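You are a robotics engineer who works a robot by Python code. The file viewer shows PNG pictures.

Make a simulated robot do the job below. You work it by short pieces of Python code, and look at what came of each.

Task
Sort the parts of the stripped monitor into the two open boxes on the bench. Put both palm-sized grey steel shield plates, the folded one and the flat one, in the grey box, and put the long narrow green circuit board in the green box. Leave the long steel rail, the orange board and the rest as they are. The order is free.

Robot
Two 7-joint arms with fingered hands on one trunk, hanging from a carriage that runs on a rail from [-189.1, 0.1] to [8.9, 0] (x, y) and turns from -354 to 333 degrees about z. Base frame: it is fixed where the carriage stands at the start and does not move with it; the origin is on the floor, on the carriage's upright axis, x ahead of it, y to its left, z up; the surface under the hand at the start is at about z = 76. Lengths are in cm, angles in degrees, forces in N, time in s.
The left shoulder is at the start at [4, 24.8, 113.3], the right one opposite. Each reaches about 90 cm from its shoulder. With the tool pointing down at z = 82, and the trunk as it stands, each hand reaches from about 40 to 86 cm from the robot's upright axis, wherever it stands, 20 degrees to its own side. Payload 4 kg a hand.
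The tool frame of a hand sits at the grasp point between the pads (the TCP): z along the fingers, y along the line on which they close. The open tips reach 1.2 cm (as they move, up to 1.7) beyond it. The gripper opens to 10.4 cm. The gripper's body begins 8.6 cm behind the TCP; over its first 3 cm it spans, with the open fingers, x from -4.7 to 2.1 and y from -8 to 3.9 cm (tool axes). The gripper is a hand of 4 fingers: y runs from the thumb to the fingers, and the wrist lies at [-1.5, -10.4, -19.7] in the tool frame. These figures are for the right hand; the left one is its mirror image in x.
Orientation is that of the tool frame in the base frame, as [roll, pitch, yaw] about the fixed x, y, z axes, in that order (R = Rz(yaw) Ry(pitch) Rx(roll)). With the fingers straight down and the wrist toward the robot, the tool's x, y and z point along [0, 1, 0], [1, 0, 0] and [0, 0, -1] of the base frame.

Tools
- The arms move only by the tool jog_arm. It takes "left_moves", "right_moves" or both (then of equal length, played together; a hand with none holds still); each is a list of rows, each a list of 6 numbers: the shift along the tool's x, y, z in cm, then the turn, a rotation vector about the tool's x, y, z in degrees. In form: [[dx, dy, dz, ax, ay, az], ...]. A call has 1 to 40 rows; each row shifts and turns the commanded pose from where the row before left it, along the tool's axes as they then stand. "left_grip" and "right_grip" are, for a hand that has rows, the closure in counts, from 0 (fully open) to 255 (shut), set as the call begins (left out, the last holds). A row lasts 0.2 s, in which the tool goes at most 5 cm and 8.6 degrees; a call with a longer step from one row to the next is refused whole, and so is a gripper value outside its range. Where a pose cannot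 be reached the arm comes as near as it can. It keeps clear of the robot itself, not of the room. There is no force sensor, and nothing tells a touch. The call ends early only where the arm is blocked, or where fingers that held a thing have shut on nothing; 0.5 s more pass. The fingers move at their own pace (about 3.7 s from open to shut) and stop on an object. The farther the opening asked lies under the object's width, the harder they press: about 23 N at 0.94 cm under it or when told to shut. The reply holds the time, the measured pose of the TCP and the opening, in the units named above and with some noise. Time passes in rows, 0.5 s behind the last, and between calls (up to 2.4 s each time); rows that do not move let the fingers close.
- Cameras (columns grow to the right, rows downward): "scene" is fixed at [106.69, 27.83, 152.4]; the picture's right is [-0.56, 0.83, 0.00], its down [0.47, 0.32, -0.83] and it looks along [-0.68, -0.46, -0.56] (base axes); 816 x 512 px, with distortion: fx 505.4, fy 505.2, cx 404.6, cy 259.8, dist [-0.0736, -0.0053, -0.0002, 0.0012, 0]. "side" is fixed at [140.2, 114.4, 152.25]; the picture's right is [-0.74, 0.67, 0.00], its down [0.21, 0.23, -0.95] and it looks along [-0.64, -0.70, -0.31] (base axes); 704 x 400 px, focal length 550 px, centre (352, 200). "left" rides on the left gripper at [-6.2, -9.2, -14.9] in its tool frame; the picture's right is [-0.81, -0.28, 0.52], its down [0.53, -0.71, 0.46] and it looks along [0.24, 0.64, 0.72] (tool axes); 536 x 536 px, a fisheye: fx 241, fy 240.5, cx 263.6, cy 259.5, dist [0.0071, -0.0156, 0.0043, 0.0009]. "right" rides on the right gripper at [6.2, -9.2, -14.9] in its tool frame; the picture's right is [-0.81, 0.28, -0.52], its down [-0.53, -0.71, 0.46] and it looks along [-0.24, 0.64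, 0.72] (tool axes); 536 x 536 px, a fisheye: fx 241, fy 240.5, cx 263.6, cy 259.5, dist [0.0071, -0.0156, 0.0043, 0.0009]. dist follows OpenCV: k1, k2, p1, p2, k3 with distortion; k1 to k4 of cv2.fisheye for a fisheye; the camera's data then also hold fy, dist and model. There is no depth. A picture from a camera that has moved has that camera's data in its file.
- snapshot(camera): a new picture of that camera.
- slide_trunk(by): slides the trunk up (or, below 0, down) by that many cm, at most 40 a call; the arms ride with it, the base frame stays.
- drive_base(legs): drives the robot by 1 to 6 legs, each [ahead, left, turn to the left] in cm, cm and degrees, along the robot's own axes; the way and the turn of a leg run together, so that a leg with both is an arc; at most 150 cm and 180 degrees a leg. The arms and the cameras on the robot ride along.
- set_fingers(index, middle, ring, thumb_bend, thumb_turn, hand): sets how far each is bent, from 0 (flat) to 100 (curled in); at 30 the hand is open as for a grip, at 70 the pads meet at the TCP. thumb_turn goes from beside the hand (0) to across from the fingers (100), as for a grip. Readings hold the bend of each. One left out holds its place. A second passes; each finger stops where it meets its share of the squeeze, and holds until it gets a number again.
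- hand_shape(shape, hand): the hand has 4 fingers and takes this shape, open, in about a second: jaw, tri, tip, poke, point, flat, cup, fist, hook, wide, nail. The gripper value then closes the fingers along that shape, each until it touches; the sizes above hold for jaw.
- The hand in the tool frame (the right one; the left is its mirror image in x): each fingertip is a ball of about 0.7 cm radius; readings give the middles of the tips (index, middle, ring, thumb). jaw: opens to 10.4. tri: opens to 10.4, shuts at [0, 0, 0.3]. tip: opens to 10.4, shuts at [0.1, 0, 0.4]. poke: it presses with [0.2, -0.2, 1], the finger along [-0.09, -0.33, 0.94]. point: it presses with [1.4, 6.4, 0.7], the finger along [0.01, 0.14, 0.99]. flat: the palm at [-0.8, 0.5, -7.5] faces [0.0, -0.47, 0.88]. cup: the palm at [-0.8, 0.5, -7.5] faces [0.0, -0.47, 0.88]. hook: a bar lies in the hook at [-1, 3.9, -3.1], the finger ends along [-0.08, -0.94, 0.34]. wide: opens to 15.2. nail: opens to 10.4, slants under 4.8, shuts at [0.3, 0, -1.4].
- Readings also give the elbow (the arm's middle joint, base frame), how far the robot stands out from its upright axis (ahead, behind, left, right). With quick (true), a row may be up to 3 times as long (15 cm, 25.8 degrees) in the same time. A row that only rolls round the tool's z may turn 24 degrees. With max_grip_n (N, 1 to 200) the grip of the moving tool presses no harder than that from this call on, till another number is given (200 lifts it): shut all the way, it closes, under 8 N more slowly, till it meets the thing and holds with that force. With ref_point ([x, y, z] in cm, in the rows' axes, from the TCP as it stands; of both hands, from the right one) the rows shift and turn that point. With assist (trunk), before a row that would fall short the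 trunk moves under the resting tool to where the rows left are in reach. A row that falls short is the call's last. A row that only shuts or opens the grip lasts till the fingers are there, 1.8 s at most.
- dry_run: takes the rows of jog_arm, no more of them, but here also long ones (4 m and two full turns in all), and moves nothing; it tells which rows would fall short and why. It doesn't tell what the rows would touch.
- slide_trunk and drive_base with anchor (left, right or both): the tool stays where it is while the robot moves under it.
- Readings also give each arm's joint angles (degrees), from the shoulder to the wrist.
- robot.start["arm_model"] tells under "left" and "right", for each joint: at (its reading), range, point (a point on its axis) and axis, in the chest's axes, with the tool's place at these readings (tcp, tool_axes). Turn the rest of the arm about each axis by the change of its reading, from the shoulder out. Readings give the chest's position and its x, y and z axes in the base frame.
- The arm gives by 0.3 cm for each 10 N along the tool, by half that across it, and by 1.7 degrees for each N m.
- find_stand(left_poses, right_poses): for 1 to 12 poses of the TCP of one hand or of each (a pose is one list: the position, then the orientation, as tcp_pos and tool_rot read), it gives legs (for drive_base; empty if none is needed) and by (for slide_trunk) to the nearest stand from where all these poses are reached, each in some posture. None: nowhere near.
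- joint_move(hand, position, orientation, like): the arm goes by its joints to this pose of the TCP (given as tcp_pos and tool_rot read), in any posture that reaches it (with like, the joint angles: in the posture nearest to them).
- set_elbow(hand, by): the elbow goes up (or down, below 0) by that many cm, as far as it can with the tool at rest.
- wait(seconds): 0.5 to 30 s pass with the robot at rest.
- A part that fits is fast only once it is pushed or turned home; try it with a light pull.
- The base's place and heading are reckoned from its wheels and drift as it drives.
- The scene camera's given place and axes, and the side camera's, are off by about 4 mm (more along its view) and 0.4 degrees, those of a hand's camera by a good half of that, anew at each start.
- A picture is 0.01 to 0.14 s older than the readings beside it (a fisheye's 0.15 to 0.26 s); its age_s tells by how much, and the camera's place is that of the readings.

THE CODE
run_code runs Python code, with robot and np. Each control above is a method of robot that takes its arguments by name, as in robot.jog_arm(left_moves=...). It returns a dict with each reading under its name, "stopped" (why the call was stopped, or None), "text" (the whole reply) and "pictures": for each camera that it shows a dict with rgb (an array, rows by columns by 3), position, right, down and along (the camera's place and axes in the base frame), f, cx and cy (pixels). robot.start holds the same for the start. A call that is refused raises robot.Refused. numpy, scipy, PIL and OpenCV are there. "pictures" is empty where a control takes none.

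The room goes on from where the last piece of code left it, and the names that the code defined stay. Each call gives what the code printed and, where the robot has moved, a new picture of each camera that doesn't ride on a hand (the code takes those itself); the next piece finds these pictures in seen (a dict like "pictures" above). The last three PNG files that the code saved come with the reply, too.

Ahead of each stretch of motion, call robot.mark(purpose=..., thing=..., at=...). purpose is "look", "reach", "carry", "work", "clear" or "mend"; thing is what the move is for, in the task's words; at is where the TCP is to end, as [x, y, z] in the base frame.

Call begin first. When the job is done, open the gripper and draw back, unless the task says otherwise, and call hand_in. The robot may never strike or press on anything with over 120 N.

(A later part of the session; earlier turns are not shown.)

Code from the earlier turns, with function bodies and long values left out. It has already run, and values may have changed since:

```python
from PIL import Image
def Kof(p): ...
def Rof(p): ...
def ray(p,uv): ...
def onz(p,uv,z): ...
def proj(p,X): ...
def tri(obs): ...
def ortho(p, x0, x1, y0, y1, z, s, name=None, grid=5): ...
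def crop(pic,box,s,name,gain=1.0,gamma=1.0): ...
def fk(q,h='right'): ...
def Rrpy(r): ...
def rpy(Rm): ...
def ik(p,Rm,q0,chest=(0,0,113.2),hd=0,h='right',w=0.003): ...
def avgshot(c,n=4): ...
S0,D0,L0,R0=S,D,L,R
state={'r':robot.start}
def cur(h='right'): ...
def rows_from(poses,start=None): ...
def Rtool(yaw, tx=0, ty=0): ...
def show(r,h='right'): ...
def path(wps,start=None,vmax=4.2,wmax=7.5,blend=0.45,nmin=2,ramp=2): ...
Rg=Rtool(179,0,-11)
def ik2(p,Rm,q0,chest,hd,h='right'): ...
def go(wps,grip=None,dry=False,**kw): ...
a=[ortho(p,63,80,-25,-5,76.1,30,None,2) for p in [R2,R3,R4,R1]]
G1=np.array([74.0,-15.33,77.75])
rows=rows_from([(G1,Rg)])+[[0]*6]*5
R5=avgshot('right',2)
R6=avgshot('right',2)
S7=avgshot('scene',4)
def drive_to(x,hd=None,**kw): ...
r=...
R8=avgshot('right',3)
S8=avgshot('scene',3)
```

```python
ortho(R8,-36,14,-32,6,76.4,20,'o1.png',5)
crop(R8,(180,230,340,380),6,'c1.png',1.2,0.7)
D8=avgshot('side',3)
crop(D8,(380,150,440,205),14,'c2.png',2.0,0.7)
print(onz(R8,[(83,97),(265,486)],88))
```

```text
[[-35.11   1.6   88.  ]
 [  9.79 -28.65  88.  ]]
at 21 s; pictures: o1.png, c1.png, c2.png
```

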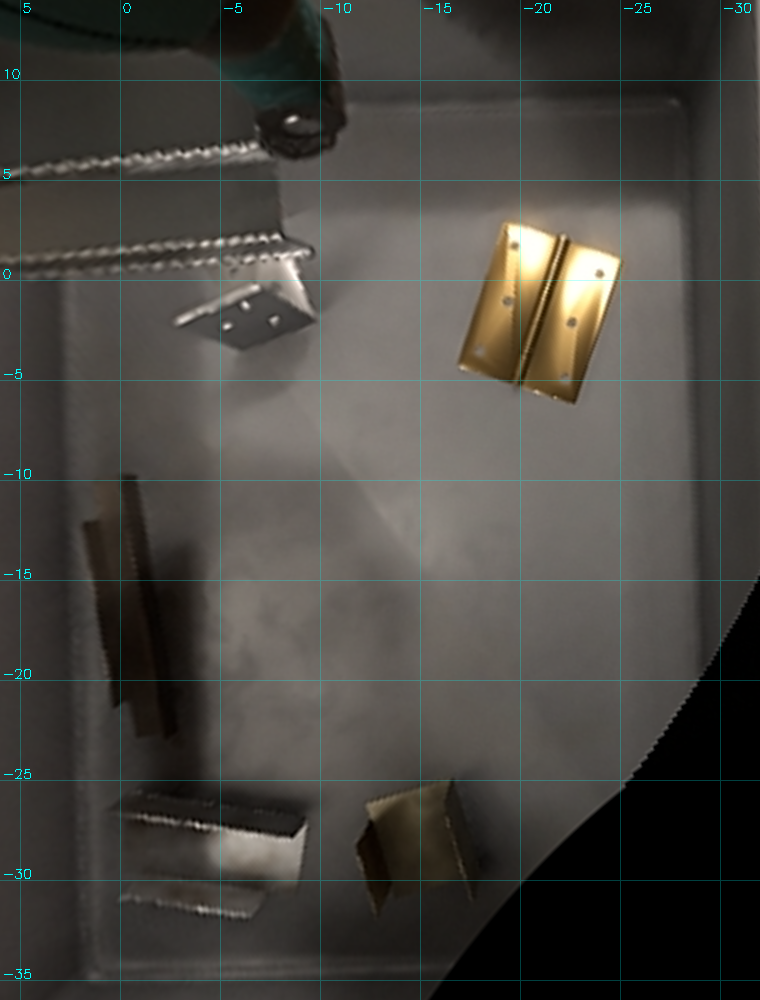

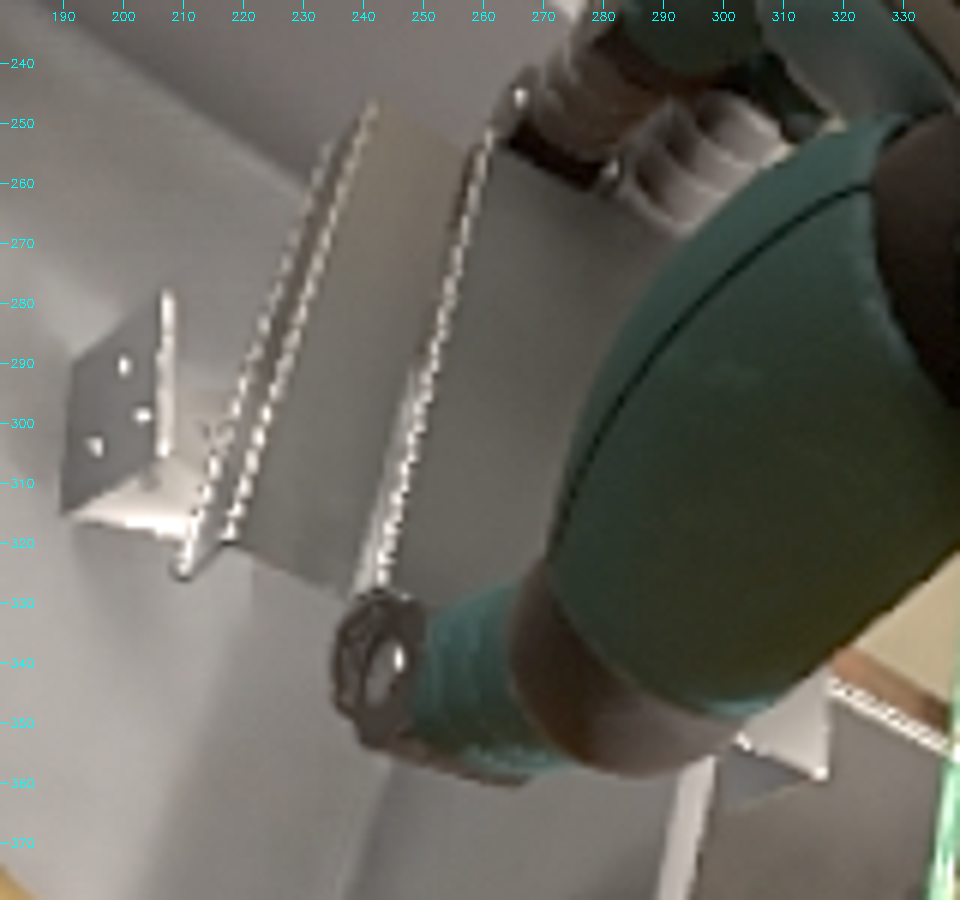

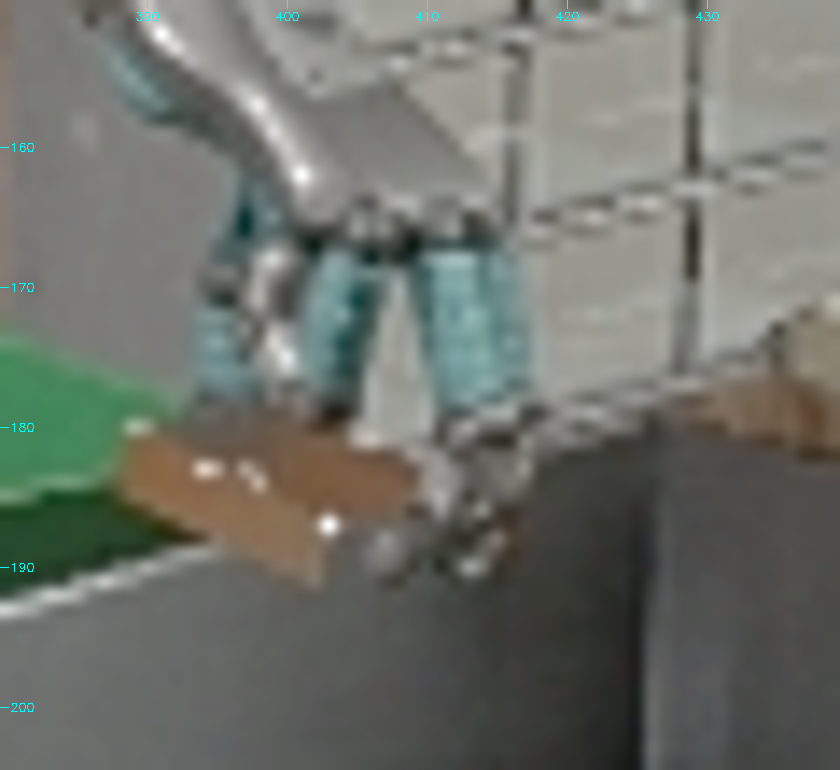

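```python
print(tri([(S8,(494.5,190)),(D8,(389,180)),(R8,(317,358))]))
print(tri([(S8,(492.7,196)),(D8,(387.5,184.5)),(R8,(299,364.5))]))
print(tri([(S8,(521,201)),(D8,(403,187))]))
print(tri([(S8,(519.5,206)),(D8,(402,191.5))]))
print('mid tip',tri([(S8,(523.5,202)),(D8,(407,189))]))
p,Rm=cur(); print(np.array(state['r']['right_fingertips'])@Rm.T+p)
Rp=Rtool(179,0,-6)
ps=go([((-11,-17.5,87),Rp),((-12,-18,77.9),Rp)],dry=True,vmax=3)
```

```text
(array([  3.06, -16.3 ,  97.53]), [array([-0.3,  0.8]), array([ 0.9, -0.3]), array([1.3, 2.6])])
(array([  3.13, -16.69,  95.78]), [array([-0.7,  0.9]), array([ 1.4, -0.3]), array([2. , 3.2])])
(array([ 3.68, -9.1 , 96.82]), [array([-0.6,  1.2]), array([ 0.5, -0.8])])
(array([ 3.75, -9.34, 95.28]), [array([-1. ,  1.8]), array([ 0.7, -1.2])])
mid tip (array([ 1.43, -9.24, 95.57]), [array([-0.6,  1.1]), array([ 0.4, -0.7])])
[[ -2.47  -9.65  94.75]
 [ -0.83 -10.33  94.91]
 [ -0.02 -13.68 102.07]
 [ -1.95 -16.34  95.1 ]]
10 right hand would fall short: row 4, 5, 6 (row 4: joint 4 at its end (1 is at the shoulder); short by 2.8 cm and 0.0 degrees; the last pose is in reach with the trunk moved by 5.0 cm; with assist the robot looks for a place from which the rows are in reach)
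right fingertips at the last pose, as now bent (base frame): [[-12.7, -14.4, 77.3], [-11.0, -15.0, 77.5], [-10.1, -18.5, 84.6], [-12.1, -21.1, 77.6]]
at 21 s; pictures: scene, side
```

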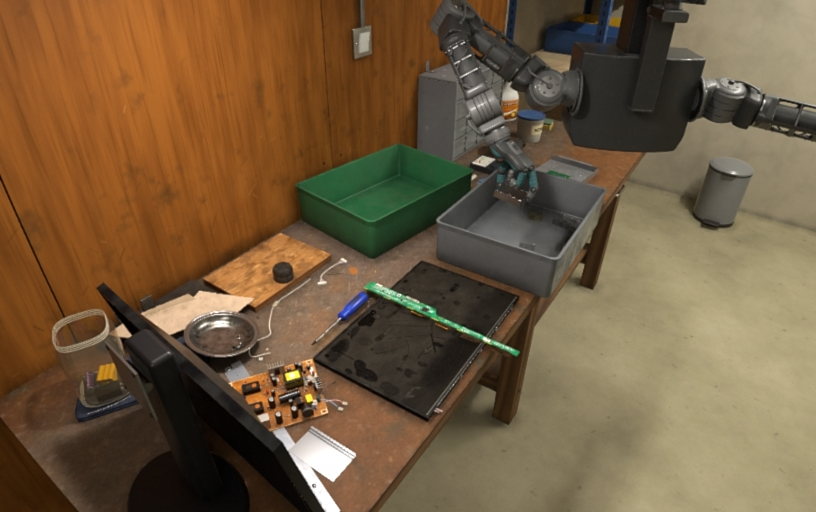

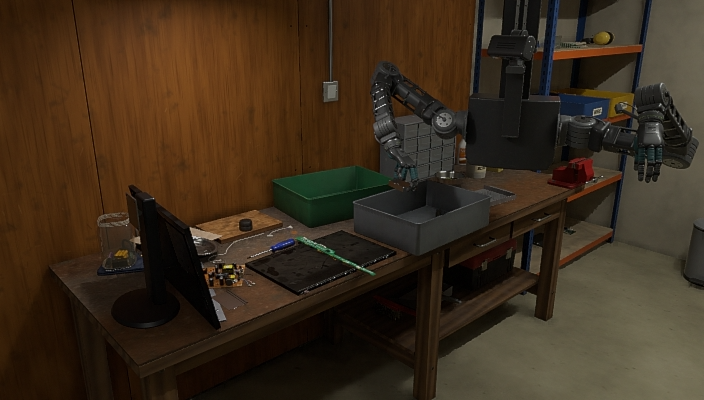

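```python
Rp=Rtool(179,0,-4)
robot.mark(purpose='carry',thing='folded steel shield plate',at=[-10,-13,77.8])
r=go([((-6.5,-13,85),Rp),((-10,-13,81.5),Rp),((-10,-13,77.8),Rp)],vmax=3)
if r['stopped'] is None:
    robot.mark(purpose='clear',thing='folded steel shield plate',at=[-10,-13,77.8])
    r=robot.jog_arm(right_moves=[[0]*6],right_grip=25); show(r)
R9=avgshot('right',2)
crop(R9,(0,0,536,536),2,'c1.png',1.2,0.8)
ortho(R8,24,38,-40,8,77.5,24,'o1.png',2)
a=[ortho(p,25,37,-38,8,77.5,26,None,2) for p in [R0,S0,R8]]
Image.fromarray(np.vstack(a)).save('o1.png')
```

```text
Traceback (most recent call last):
  File "code21", line 4, in <module>
    r=go([((-6.5,-13,85),Rp),((-10,-13,81.5),Rp),((-10,-13,77.8),Rp)],vmax=3)
  File "code13", line 7, in go
    if not t.startswith('every row is in reach'): raise RuntimeError(t)
                                                  ^^^^^^^^^^^^^^^^^^^^^
RuntimeError: right hand would fall short: row 6 (row 6: joint 4 at its end (1 is at the shoulder); short by 1.0 cm and 0.0 degrees; another posture of the arm reaches the last pose; with assist the robot looks for a place from which the rows are in reach)
right fingertips at the last pose, as now bent (base frame): [[-10.7, -9.4, 77.3], [-9.0, -10.0, 77.4], [-7.9, -13.4, 84.4], [-10.2, -16.1, 77.5]]
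at 21 s; pictures: scene, side
```

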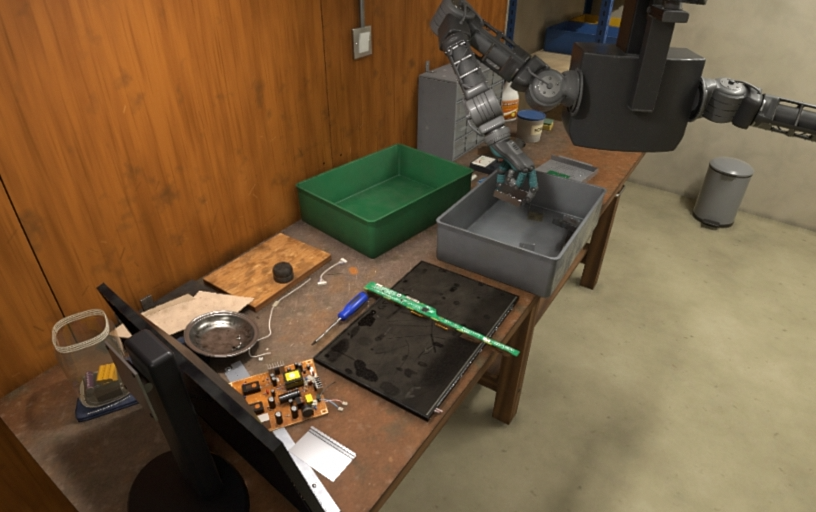

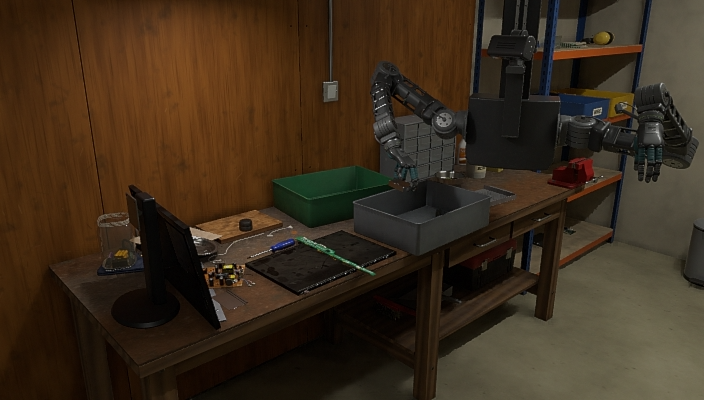

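```python
Rp=Rtool(179,0,0)
robot.mark(purpose='carry',thing='folded steel shield plate',at=[-9.6,-12.8,77.8])
r=go([((-9.6,-12.8,77.8),Rp)],vmax=3)
if r['stopped'] is None:
    robot.mark(purpose='clear',thing='folded steel shield plate',at=[-9.6,-12.8,77.8])
    r=robot.jog_arm(right_moves=[[0]*6],right_grip=25); show(r)
R9=avgshot('right',2)
crop(R9,(0,0,536,536),2,'c1.png',1.2,0.8)
a=[ortho(p,25,37,-38,8,77.5,26,None,2) for p in [R0,S0,R8]]
Image.fromarray(np.vstack(a)).save('o1.png')
```

```text
9 rows
stopped: None | t 23.1
   right_tcp_pos [-9.64, -12.86, 77.7]
   right_tool_rot [179.9, 0.3, 178.8]
   right_gripper_width 5.08
   right_bend [48.0, 52.0, 100.0, 51.0, 100.0]
   right_fingertips [[0.78, 3.59, 0.42], [-0.88, 2.94, 0.44], [-2.51, -0.42, -6.58], [0.11, -3.09, 0.16]]
   right_joint angles [-4.8, 115.4, -43.4, 140.0, 121.3, -5.9, -60.4]
   right_elbow [-14.5, -44.48, 124.8]
   robot x, y, heading [-47.97, 0.17, 29.3]
   chest position [-48.11, -0.04, 113.23]
stopped: None | t 24.5
   right_tcp_pos [-9.64, -12.85, 77.75]
   right_tool_rot [179.9, 0.0, 178.9]
   right_gripper_width 9.2
   right_bend [34.0, 34.0, 95.0, 35.0, 98.0]
   right_fingertips [[0.82, 5.41, 0.4], [-0.97, 5.5, 0.41], [-2.47, -0.68, -5.58], [-0.04, -5.53, 0.25]]
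   right_joint angles [-3.9, 115.0, -43.9, 139.8, 121.6, -6.7, -60.5]
   right_elbow [-14.94, -44.69, 124.69]
   robot x, y, heading [-47.97, 0.17, 29.3]
   chest position [-48.11, -0.05, 113.23]
at 25 s; pictures: scene, side, c1.png, o1.png
```

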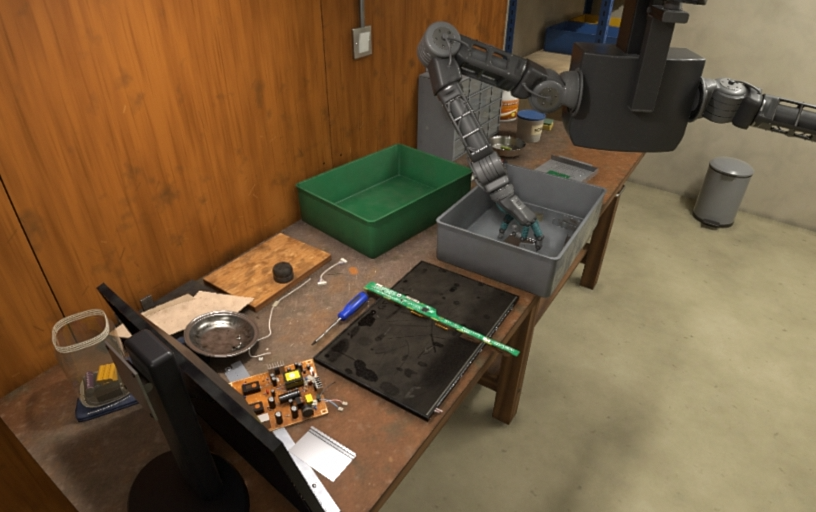

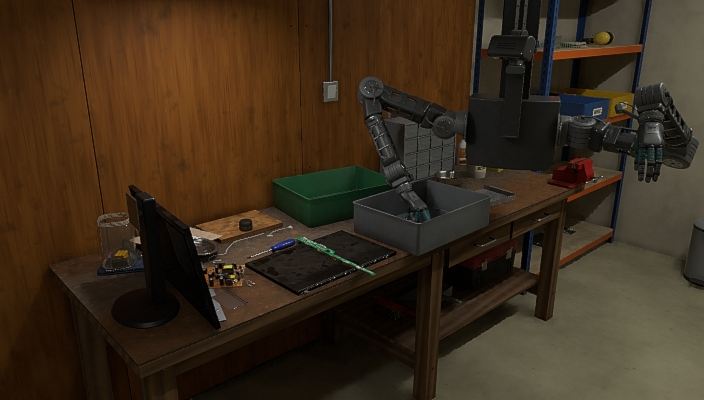

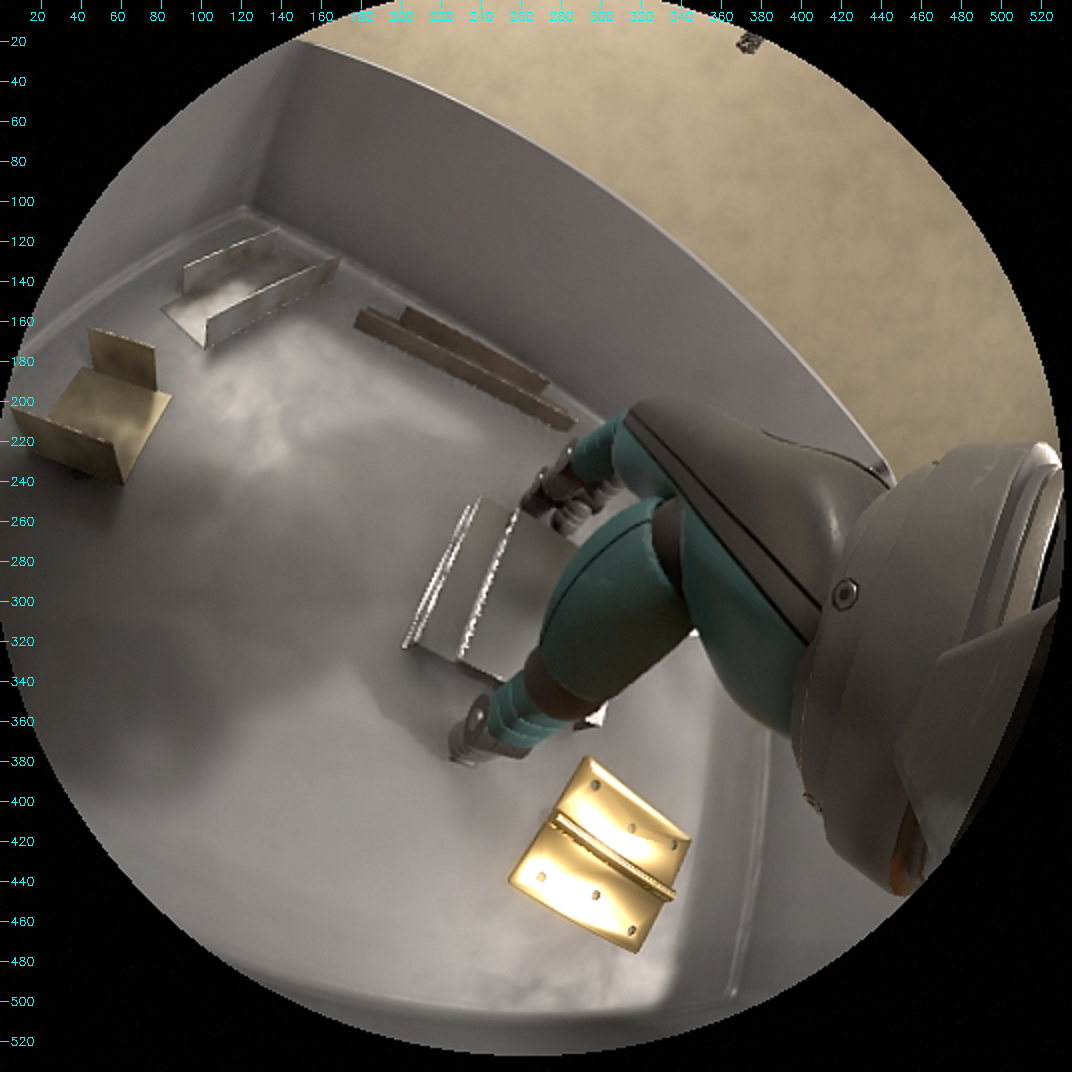

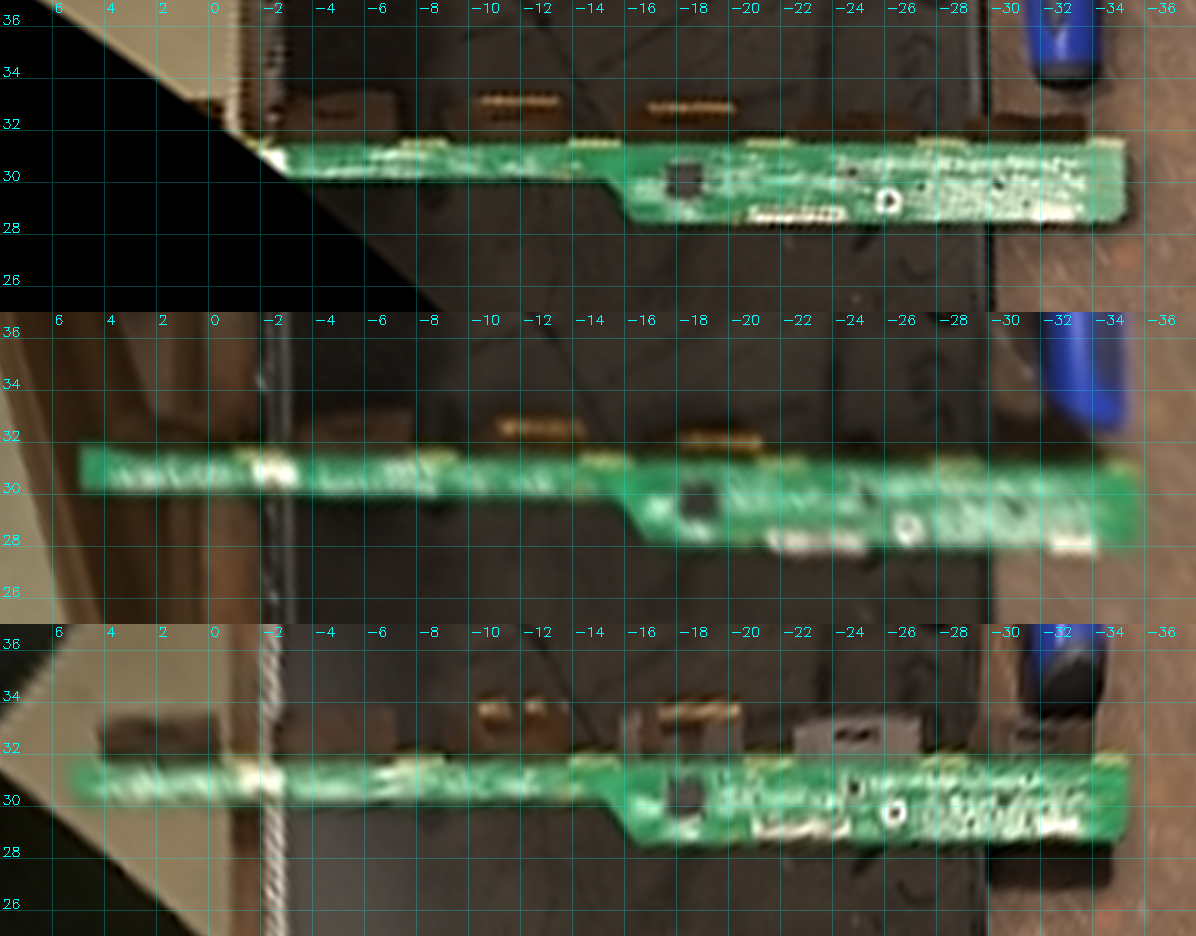

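```python
Rb=Rtool(90)
B=np.array([30.1,-21.6,77.0])
w1=[((-6,-12.8,88),Rtool(175)),((3,-15,96),Rtool(150)),((22,-20,93),Rtool(105)),(B+[0,0,8],Rb)]
ps=go(w1,dry=True)
ps=go(w1+[(B,Rb)],dry=True)
ps2=ps+[(B+[0,0,8],Rb),(B+[-5,-3,18],Rb),(np.array([-3,-54,95]),Rtool(-8)),(np.array([-3,-54,78]),Rtool(-8))]
print(robot.dry_run(right_moves=rows_from(ps2))['text'])
ps2=ps+[(B+[0,0,8],Rb),(B+[-5,-3,18],Rb),(np.array([-3,-50,95]),Rtool(165)),(np.array([-3,-50,78]),Rtool(165))]
print(robot.dry_run(right_moves=rows_from(ps2))['text'])
q=np.array(state['r']['right_joint angles'])
for p,Rm in ps:
    q,e,pp=ik2(p,Rm,q,(-48.1,0,113.2),29.3); print(p,q.round(0),round(e,2),pp[3])
```

```text
17 every row is in reach
right fingertips at the last pose, as now bent (base frame): [[35.5, -20.7, 84.5], [35.6, -22.4, 84.5], [29.5, -24.0, 90.5], [24.6, -21.5, 84.7]]
19 every row is in reach
right fingertips at the last pose, as now bent (base frame): [[35.5, -20.7, 76.5], [35.6, -22.4, 76.5], [29.4, -24.0, 82.5], [24.6, -21.5, 76.7]]
every row is in reach
right fingertips at the last pose, as now bent (base frame): [[-2.9, -59.4, 77.6], [-4.6, -59.2, 77.6], [-5.3, -52.9, 83.6], [-2.2, -48.5, 77.8]]
every row is in reach
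right fingertips at the last pose, as now bent (base frame): [[-2.3, -44.5, 77.6], [-0.6, -44.8, 77.6], [-0.7, -51.2, 83.6], [-4.3, -55.2, 77.8]]
[ -9.19 -12.84  79.01] [  4. 115. -48. 141. 116. -10. -54.] 0.0 [-16.42 -45.59 124.79]
[ -8.31 -12.83  81.49] [ 15. 116. -53. 142. 116. -16. -52.] 0.0 [-18.66 -46.73 125.06]
[ -6.9  -12.85  85.17] [ 27. 117. -56. 142. 118. -24. -48.] 0.0 [-21.45 -47.98 125.08]
[ -4.82 -13.16  88.54] [ 37. 118. -58. 141. 118. -30. -41.] 0.0 [-23.53 -48.95 124.45]
[ -2.24 -13.72  91.34] [ 44. 118. -58. 139. 116. -35. -32.] 0.0 [-24.62 -49.53 123.72]
[  0.32 -14.35  93.4 ] [ 47. 117. -56. 137. 113. -37. -23.] 0.0 [-24.85 -49.8  123.11]
[  3.07 -15.05  94.53] [ 47. 116. -54. 134. 108. -39. -13.] 0.0 [-24.3  -49.81 122.62]
[  5.89 -15.77  94.97] [ 46. 114. -52. 131. 103. -40.  -4.] 0.0 [-23.3  -49.67 122.13]
[  8.83 -16.54  94.96] [ 45. 111. -50. 127.  97. -41.   5.] 0.0 [-21.98 -49.44 121.43]
[ 11.79 -17.31  94.61] [ 43. 108. -49. 123.  90. -43.  14.] 0.0 [-20.46 -49.13 120.37]
[ 14.75 -18.09  94.13] [ 42. 104. -47. 119.  84. -46.  22.] 0.0 [-18.83 -48.74 118.92]
[ 17.78 -18.87  93.44] [ 41. 100. -46. 115.  78. -50.  29.] 0.0 [-17.07 -48.17 117.03]
[ 20.91 -19.65  92.38] [ 41.  94. -45. 109.  71. -54.  35.] 0.0 [-15.2  -47.3  114.74]
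[ 24.19 -20.42  90.61] [ 42.  88. -45. 103.  65. -57.  40.] 0.0 [-13.23 -45.98 112.09]
[ 27.06 -21.    87.98] [ 42.  82. -46.  96.  59. -58.  43.] 0.0 [-11.55 -44.43 109.62]
[ 29.3  -21.44  84.78] [ 42.  77. -47.  90.  55. -58.  46.] 0.0 [-10.27 -42.86 107.46]
[ 30.1  -21.6   80.94] [ 40.  74. -48.  86.  51. -55.  48.] 0.0 [ -9.75 -41.89 105.86]
[ 30.1 -21.6  78.3] [ 39.  72. -49.  84.  50. -52.  49.] 0.0 [ -9.66 -41.47 104.95]
[ 30.1 -21.6  77. ] [ 38.  71. -50.  83.  49. -51.  49.] 0.0 [ -9.61 -41.23 104.46]
at 25 s; pictures: scene, side
```

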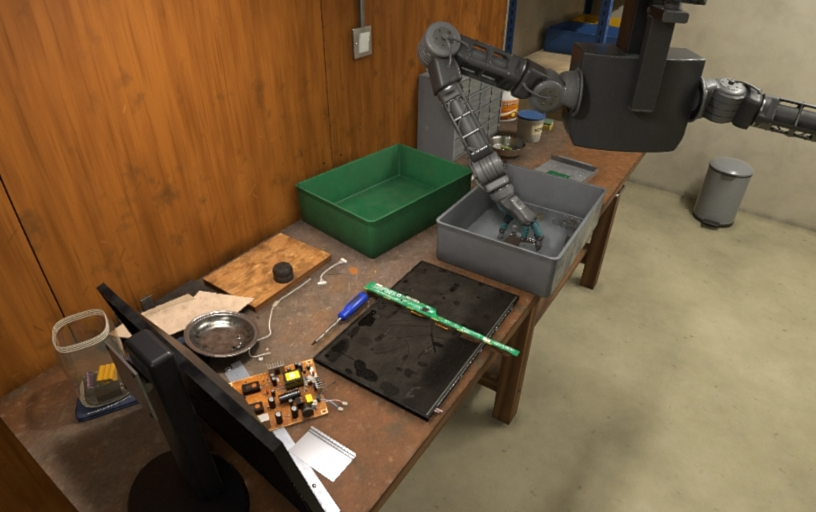

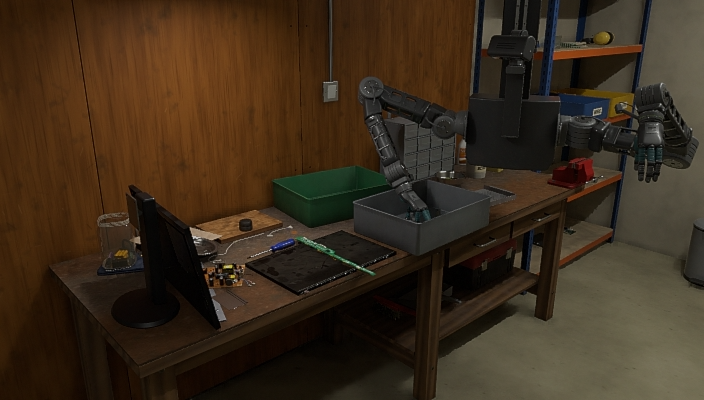

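```python
robot.mark(purpose='reach',thing='long narrow green circuit board',at=B.tolist())
w1=[((-6,-12.8,88),Rtool(175)),((3,-15,96),Rtool(150)),((22,-20,93),Rtool(105)),(B+[-0.5,0,10],Rb)]
r=go(w1)
R10=avgshot('right',4); r_10=state['r']
r=robot.hand_shape(shape='nail',hand='right'); show(r); print(r['text'])
crop(R10,(0,0,536,536),2,'c1.png',1.2,0.8)
ortho(R10,24,38,-34,-8,77.5,45,'o1.png',2);
```

```text
16 rows
stopped: None | t 28.2
   right_tcp_pos [29.57, -21.43, 86.96]
   right_tool_rot [-179.6, -0.2, 90.3]
   right_gripper_width 9.21
   right_bend [34.0, 34.0, 95.0, 35.0, 98.0]
   right_fingertips [[0.82, 5.41, 0.4], [-0.97, 5.5, 0.41], [-2.51, -0.7, -5.52], [-0.04, -5.53, 0.25]]
   right_joint angles [-41.1, 144.6, -14.4, 89.9, 107.9, -8.7, 58.2]
   right_elbow [-6.19, -27.28, 130.72]
   robot x, y, heading [-47.97, 0.18, 29.3]
   chest position [-48.1, -0.05, 113.28]
stopped: None | t 29.1
   right_tcp_pos [29.58, -21.42, 86.99]
   right_tool_rot [-179.7, -0.1, 90.3]
   right_gripper_width 9.21
   right_bend [31.0, 91.0, 95.0, 34.0, 97.0]
   right_fingertips [[0.17, 5.85, 0.17], [-0.94, -0.35, -4.41], [-2.51, -0.7, -5.52], [0.01, -6.02, 0.22]]
   right_joint angles [-41.1, 144.8, -14.6, 89.9, 108.0, -8.6, 58.3]
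   right_elbow [-6.07, -26.64, 130.98]
   robot x, y, heading [-47.97, 0.17, 29.3]
   chest position [-48.11, -0.05, 113.28]
clock: 29.1
left_tcp_pos: [-19.82, 59.1, 111.79]
left_tool_rot: [-180.0, 0.0, 119.4]
left_gripper_width: 10.35
left_shape: jaw
left_bend: [30.0, 30.0, 30.0, 30.0, 97.0]
left_fingertips: [[-0.55, 5.88, 0.24], [1.09, 5.91, 0.37], [2.71, 6.01, -0.02], [-0.01, -5.84, 0.19]]
left_joint angles: [73.9, 67.6, -41.0, 106.2, 72.4, -93.1, 30.0]
left_elbow: [-58.83, 56.25, 111.72]
right_tcp_pos: [29.58, -21.42, 86.99]
right_tool_rot: [-179.7, -0.1, 90.3]
right_gripper_width: 9.21
right_shape: nail
right_bend: [31.0, 91.0, 95.0, 34.0, 97.0]
right_fingertips: [[0.17, 5.85, 0.17], [-0.94, -0.35, -4.41], [-2.51, -0.7, -5.52], [0.01, -6.02, 0.22]]
right_joint angles: [-41.1, 144.8, -14.6, 89.9, 108.0, -8.6, 58.3]
right_elbow: [-6.07, -26.64, 130.98]
trunk travel left (down, up): [-41.5, 34.8]
robot x, y, heading: [-47.97, 0.17, 29.3]
stands out: [63.4, 9.4, 61.9, 62.5]
chest position: [-48.11, -0.05, 113.28]
chest axes: [[0.8708, 0.4917, 0.0], [-0.4917, 0.8708, 0.0], [0.0, 0.0, 1.0]]
at 29 s; pictures: scene, side, c1.png, o1.png
```

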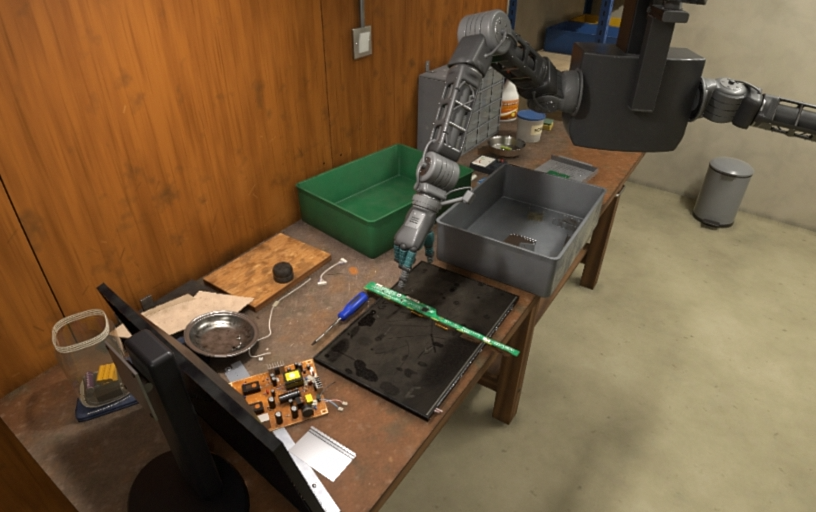

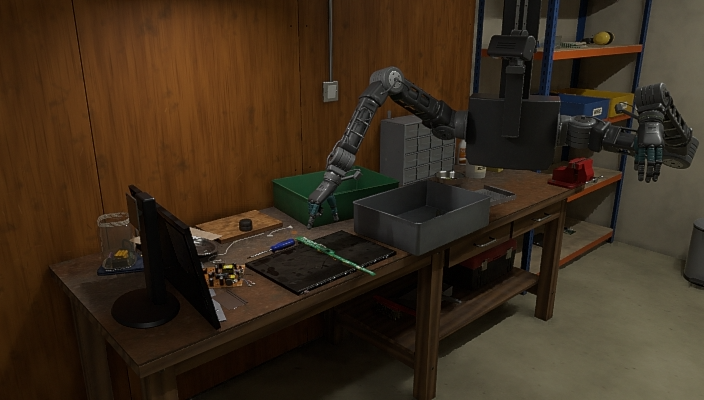

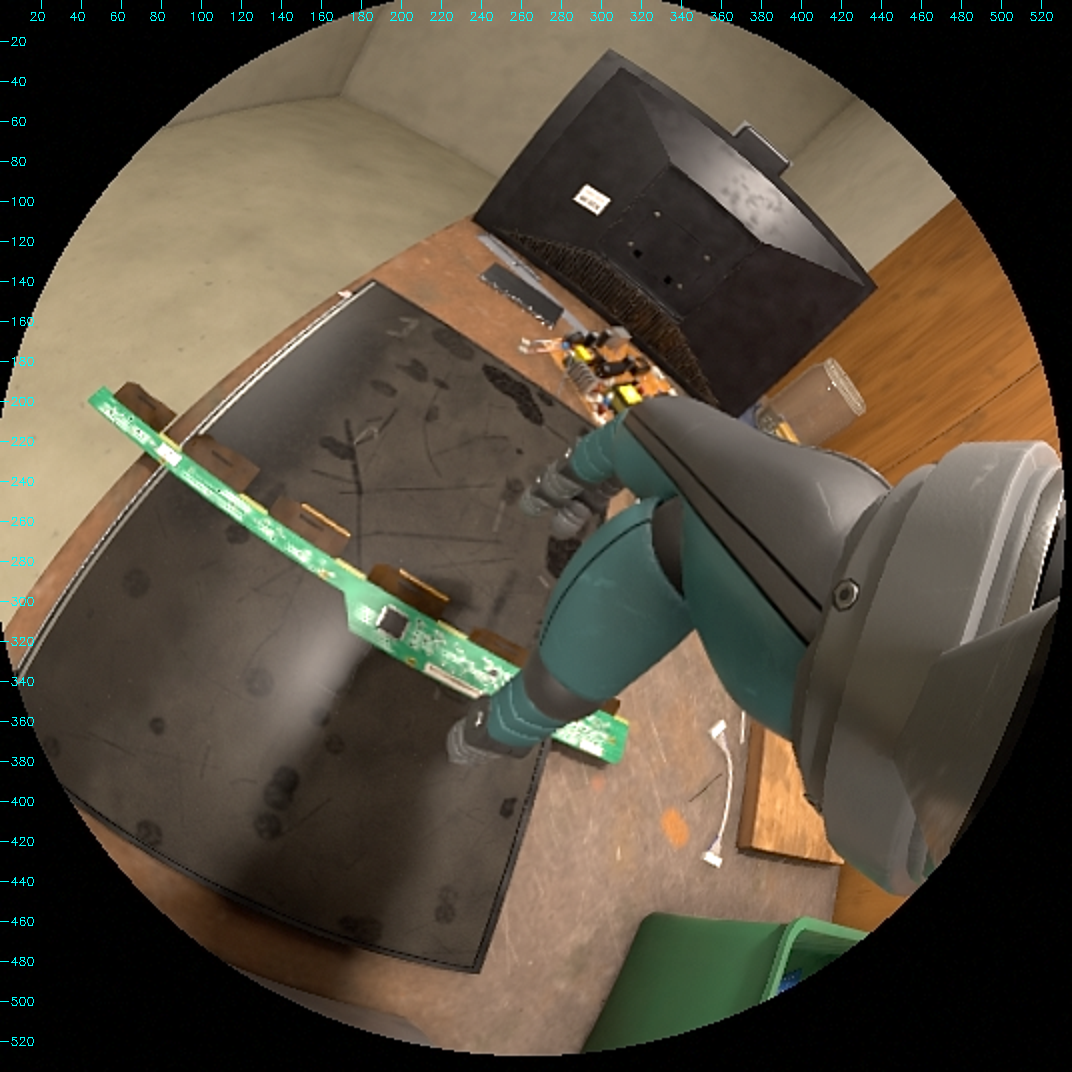

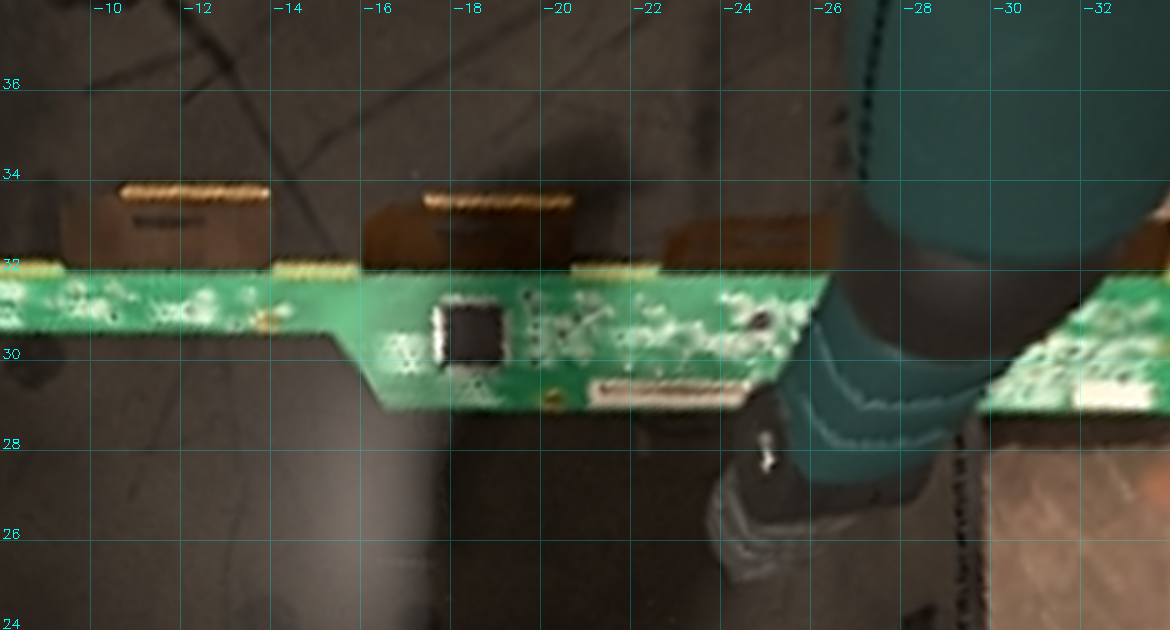

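```python
B=np.array([30.5,-21.8,77.0]); Rb=Rtool(89.6)
ps=go([(B+[0,0,3.5],Rb),(B+[0,0,-0.6],Rb)],dry=True,vmax=1.5)
ps=go([(B+[0,0,3.5],Rb)],dry=True,vmax=1.0)
t=robot.dry_run(right_moves=rows_from(path([(B+[0,0,3.5],Rb),(B+[0,0,-0.6],Rb)],vmax=1.0)))['text']
if t.startswith('every'):
    r=go([(B+[0,0,3.5],Rb)],vmax=1.0,grip=148)
    R11=avgshot('right',4); r_11=state['r']
    crop(R11,(150,200,370,420),5,'c1.png',1.3,0.7)
    ortho(R11,24,38,-34,-8,77.5,45,'o1.png',2)
else: print(t)
```

```text
10 every row is in reach
right fingertips at the last pose, as now bent (base frame): [[36.5, -22.0, 76.1], [30.3, -22.8, 81.0], [29.9, -24.4, 81.8], [24.6, -21.8, 76.1]]
9 every row is in reach
right fingertips at the last pose, as now bent (base frame): [[36.5, -22.0, 80.3], [30.3, -22.8, 85.1], [29.8, -24.4, 85.9], [24.6, -21.8, 80.2]]
9 rows
stopped: None | t 31.6
   right_tcp_pos [30.61, -21.87, 80.29]
   right_tool_rot [179.8, 0.0, 89.3]
   right_gripper_width 4.38
   right_bend [63.0, 93.0, 95.0, 40.0, 100.0]
   right_fingertips [[0.08, 2.92, -1.41], [-0.91, -0.46, -4.76], [-2.51, -0.7, -5.52], [0.12, -2.96, -1.46]]
   right_joint angles [-51.4, 136.2, -4.3, 84.7, 74.7, -12.5, 85.2]
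   right_elbow [-3.8, -29.29, 125.52]
   robot x, y, heading [-47.97, 0.17, 29.3]
   chest position [-48.12, 0.03, 113.4]
at 32 s; pictures: scene, side, c1.png, o1.png
```

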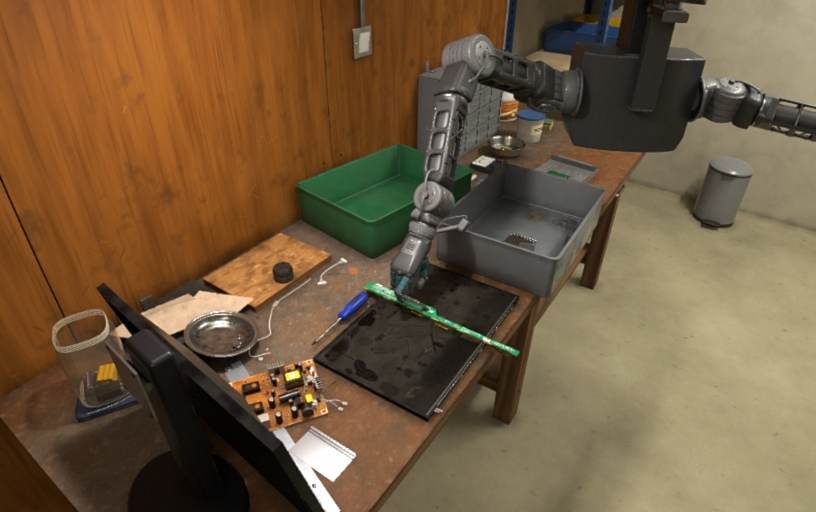

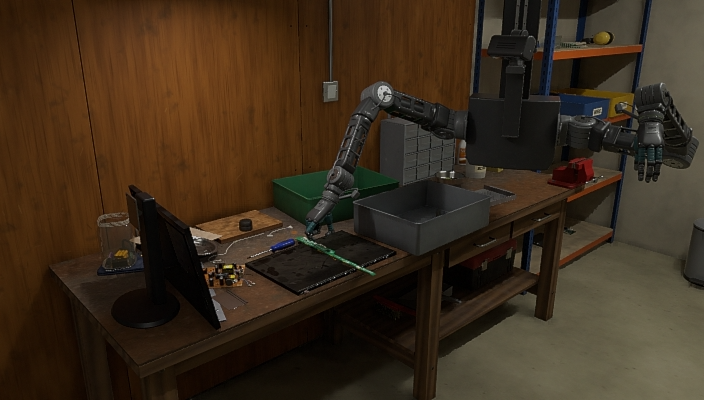

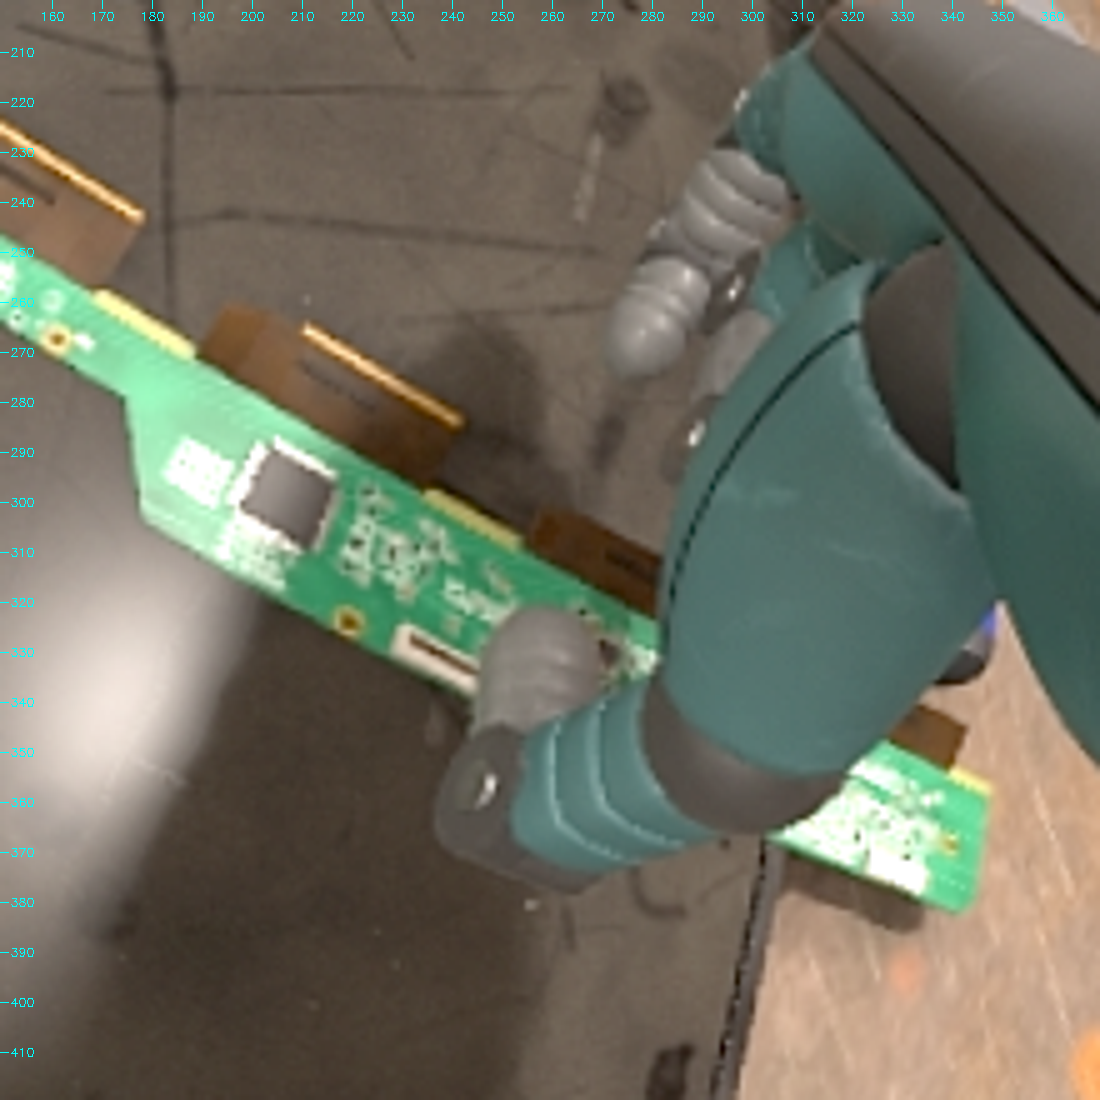

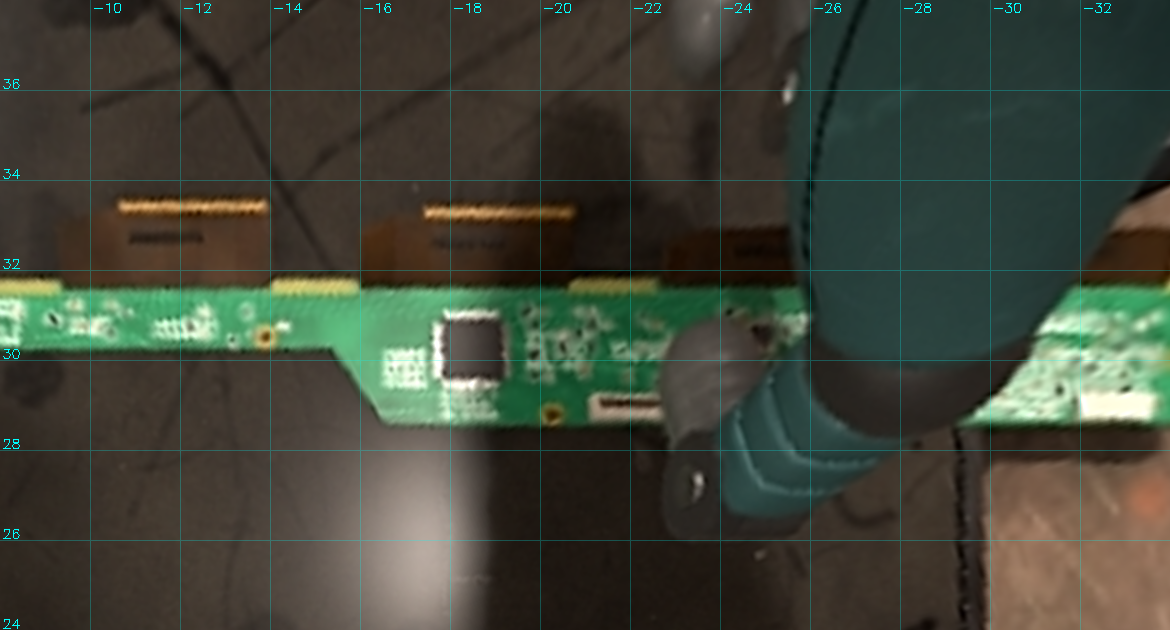

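```python
B=np.array([30.2,-21.75,76.3]); Rb=Rtool(89.6)
robot.mark(purpose='reach',thing='long narrow green circuit board',at=B.tolist())
r=go([(B+[0,0,1.5],Rb),(B,Rb)],vmax=1.2,ramp=1)
R12=avgshot('right',3); r_12=state['r']
crop(R12,(150,200,370,420),5,'c1.png',1.3,0.7)
ortho(R12,24,38,-34,-8,77.4,45,'o1.png',2)
S12=avgshot('scene',3)
crop(S12,(365,255,455,335),11,'c2.png',1.5,0.7)
```

```text
5 rows
stopped: None | t 33.0
   right_tcp_pos [30.13, -21.77, 76.73]
   right_tool_rot [179.8, 0.1, 89.9]
   right_gripper_width 4.38
   right_bend [63.0, 93.0, 95.0, 41.0, 100.0]
   right_fingertips [[0.09, 2.79, -1.32], [-0.91, -0.46, -4.76], [-2.51, -0.7, -5.52], [0.12, -2.96, -1.46]]
   right_joint angles [-58.1, 130.9, 3.6, 82.6, 63.2, -15.4, 90.8]
   right_elbow [-2.9, -31.13, 122.1]
   robot x, y, heading [-47.97, 0.17, 29.3]
   chest position [-48.09, 0.02, 113.4]
at 33 s; pictures: scene, side, c1.png, o1.png, c2.png
```

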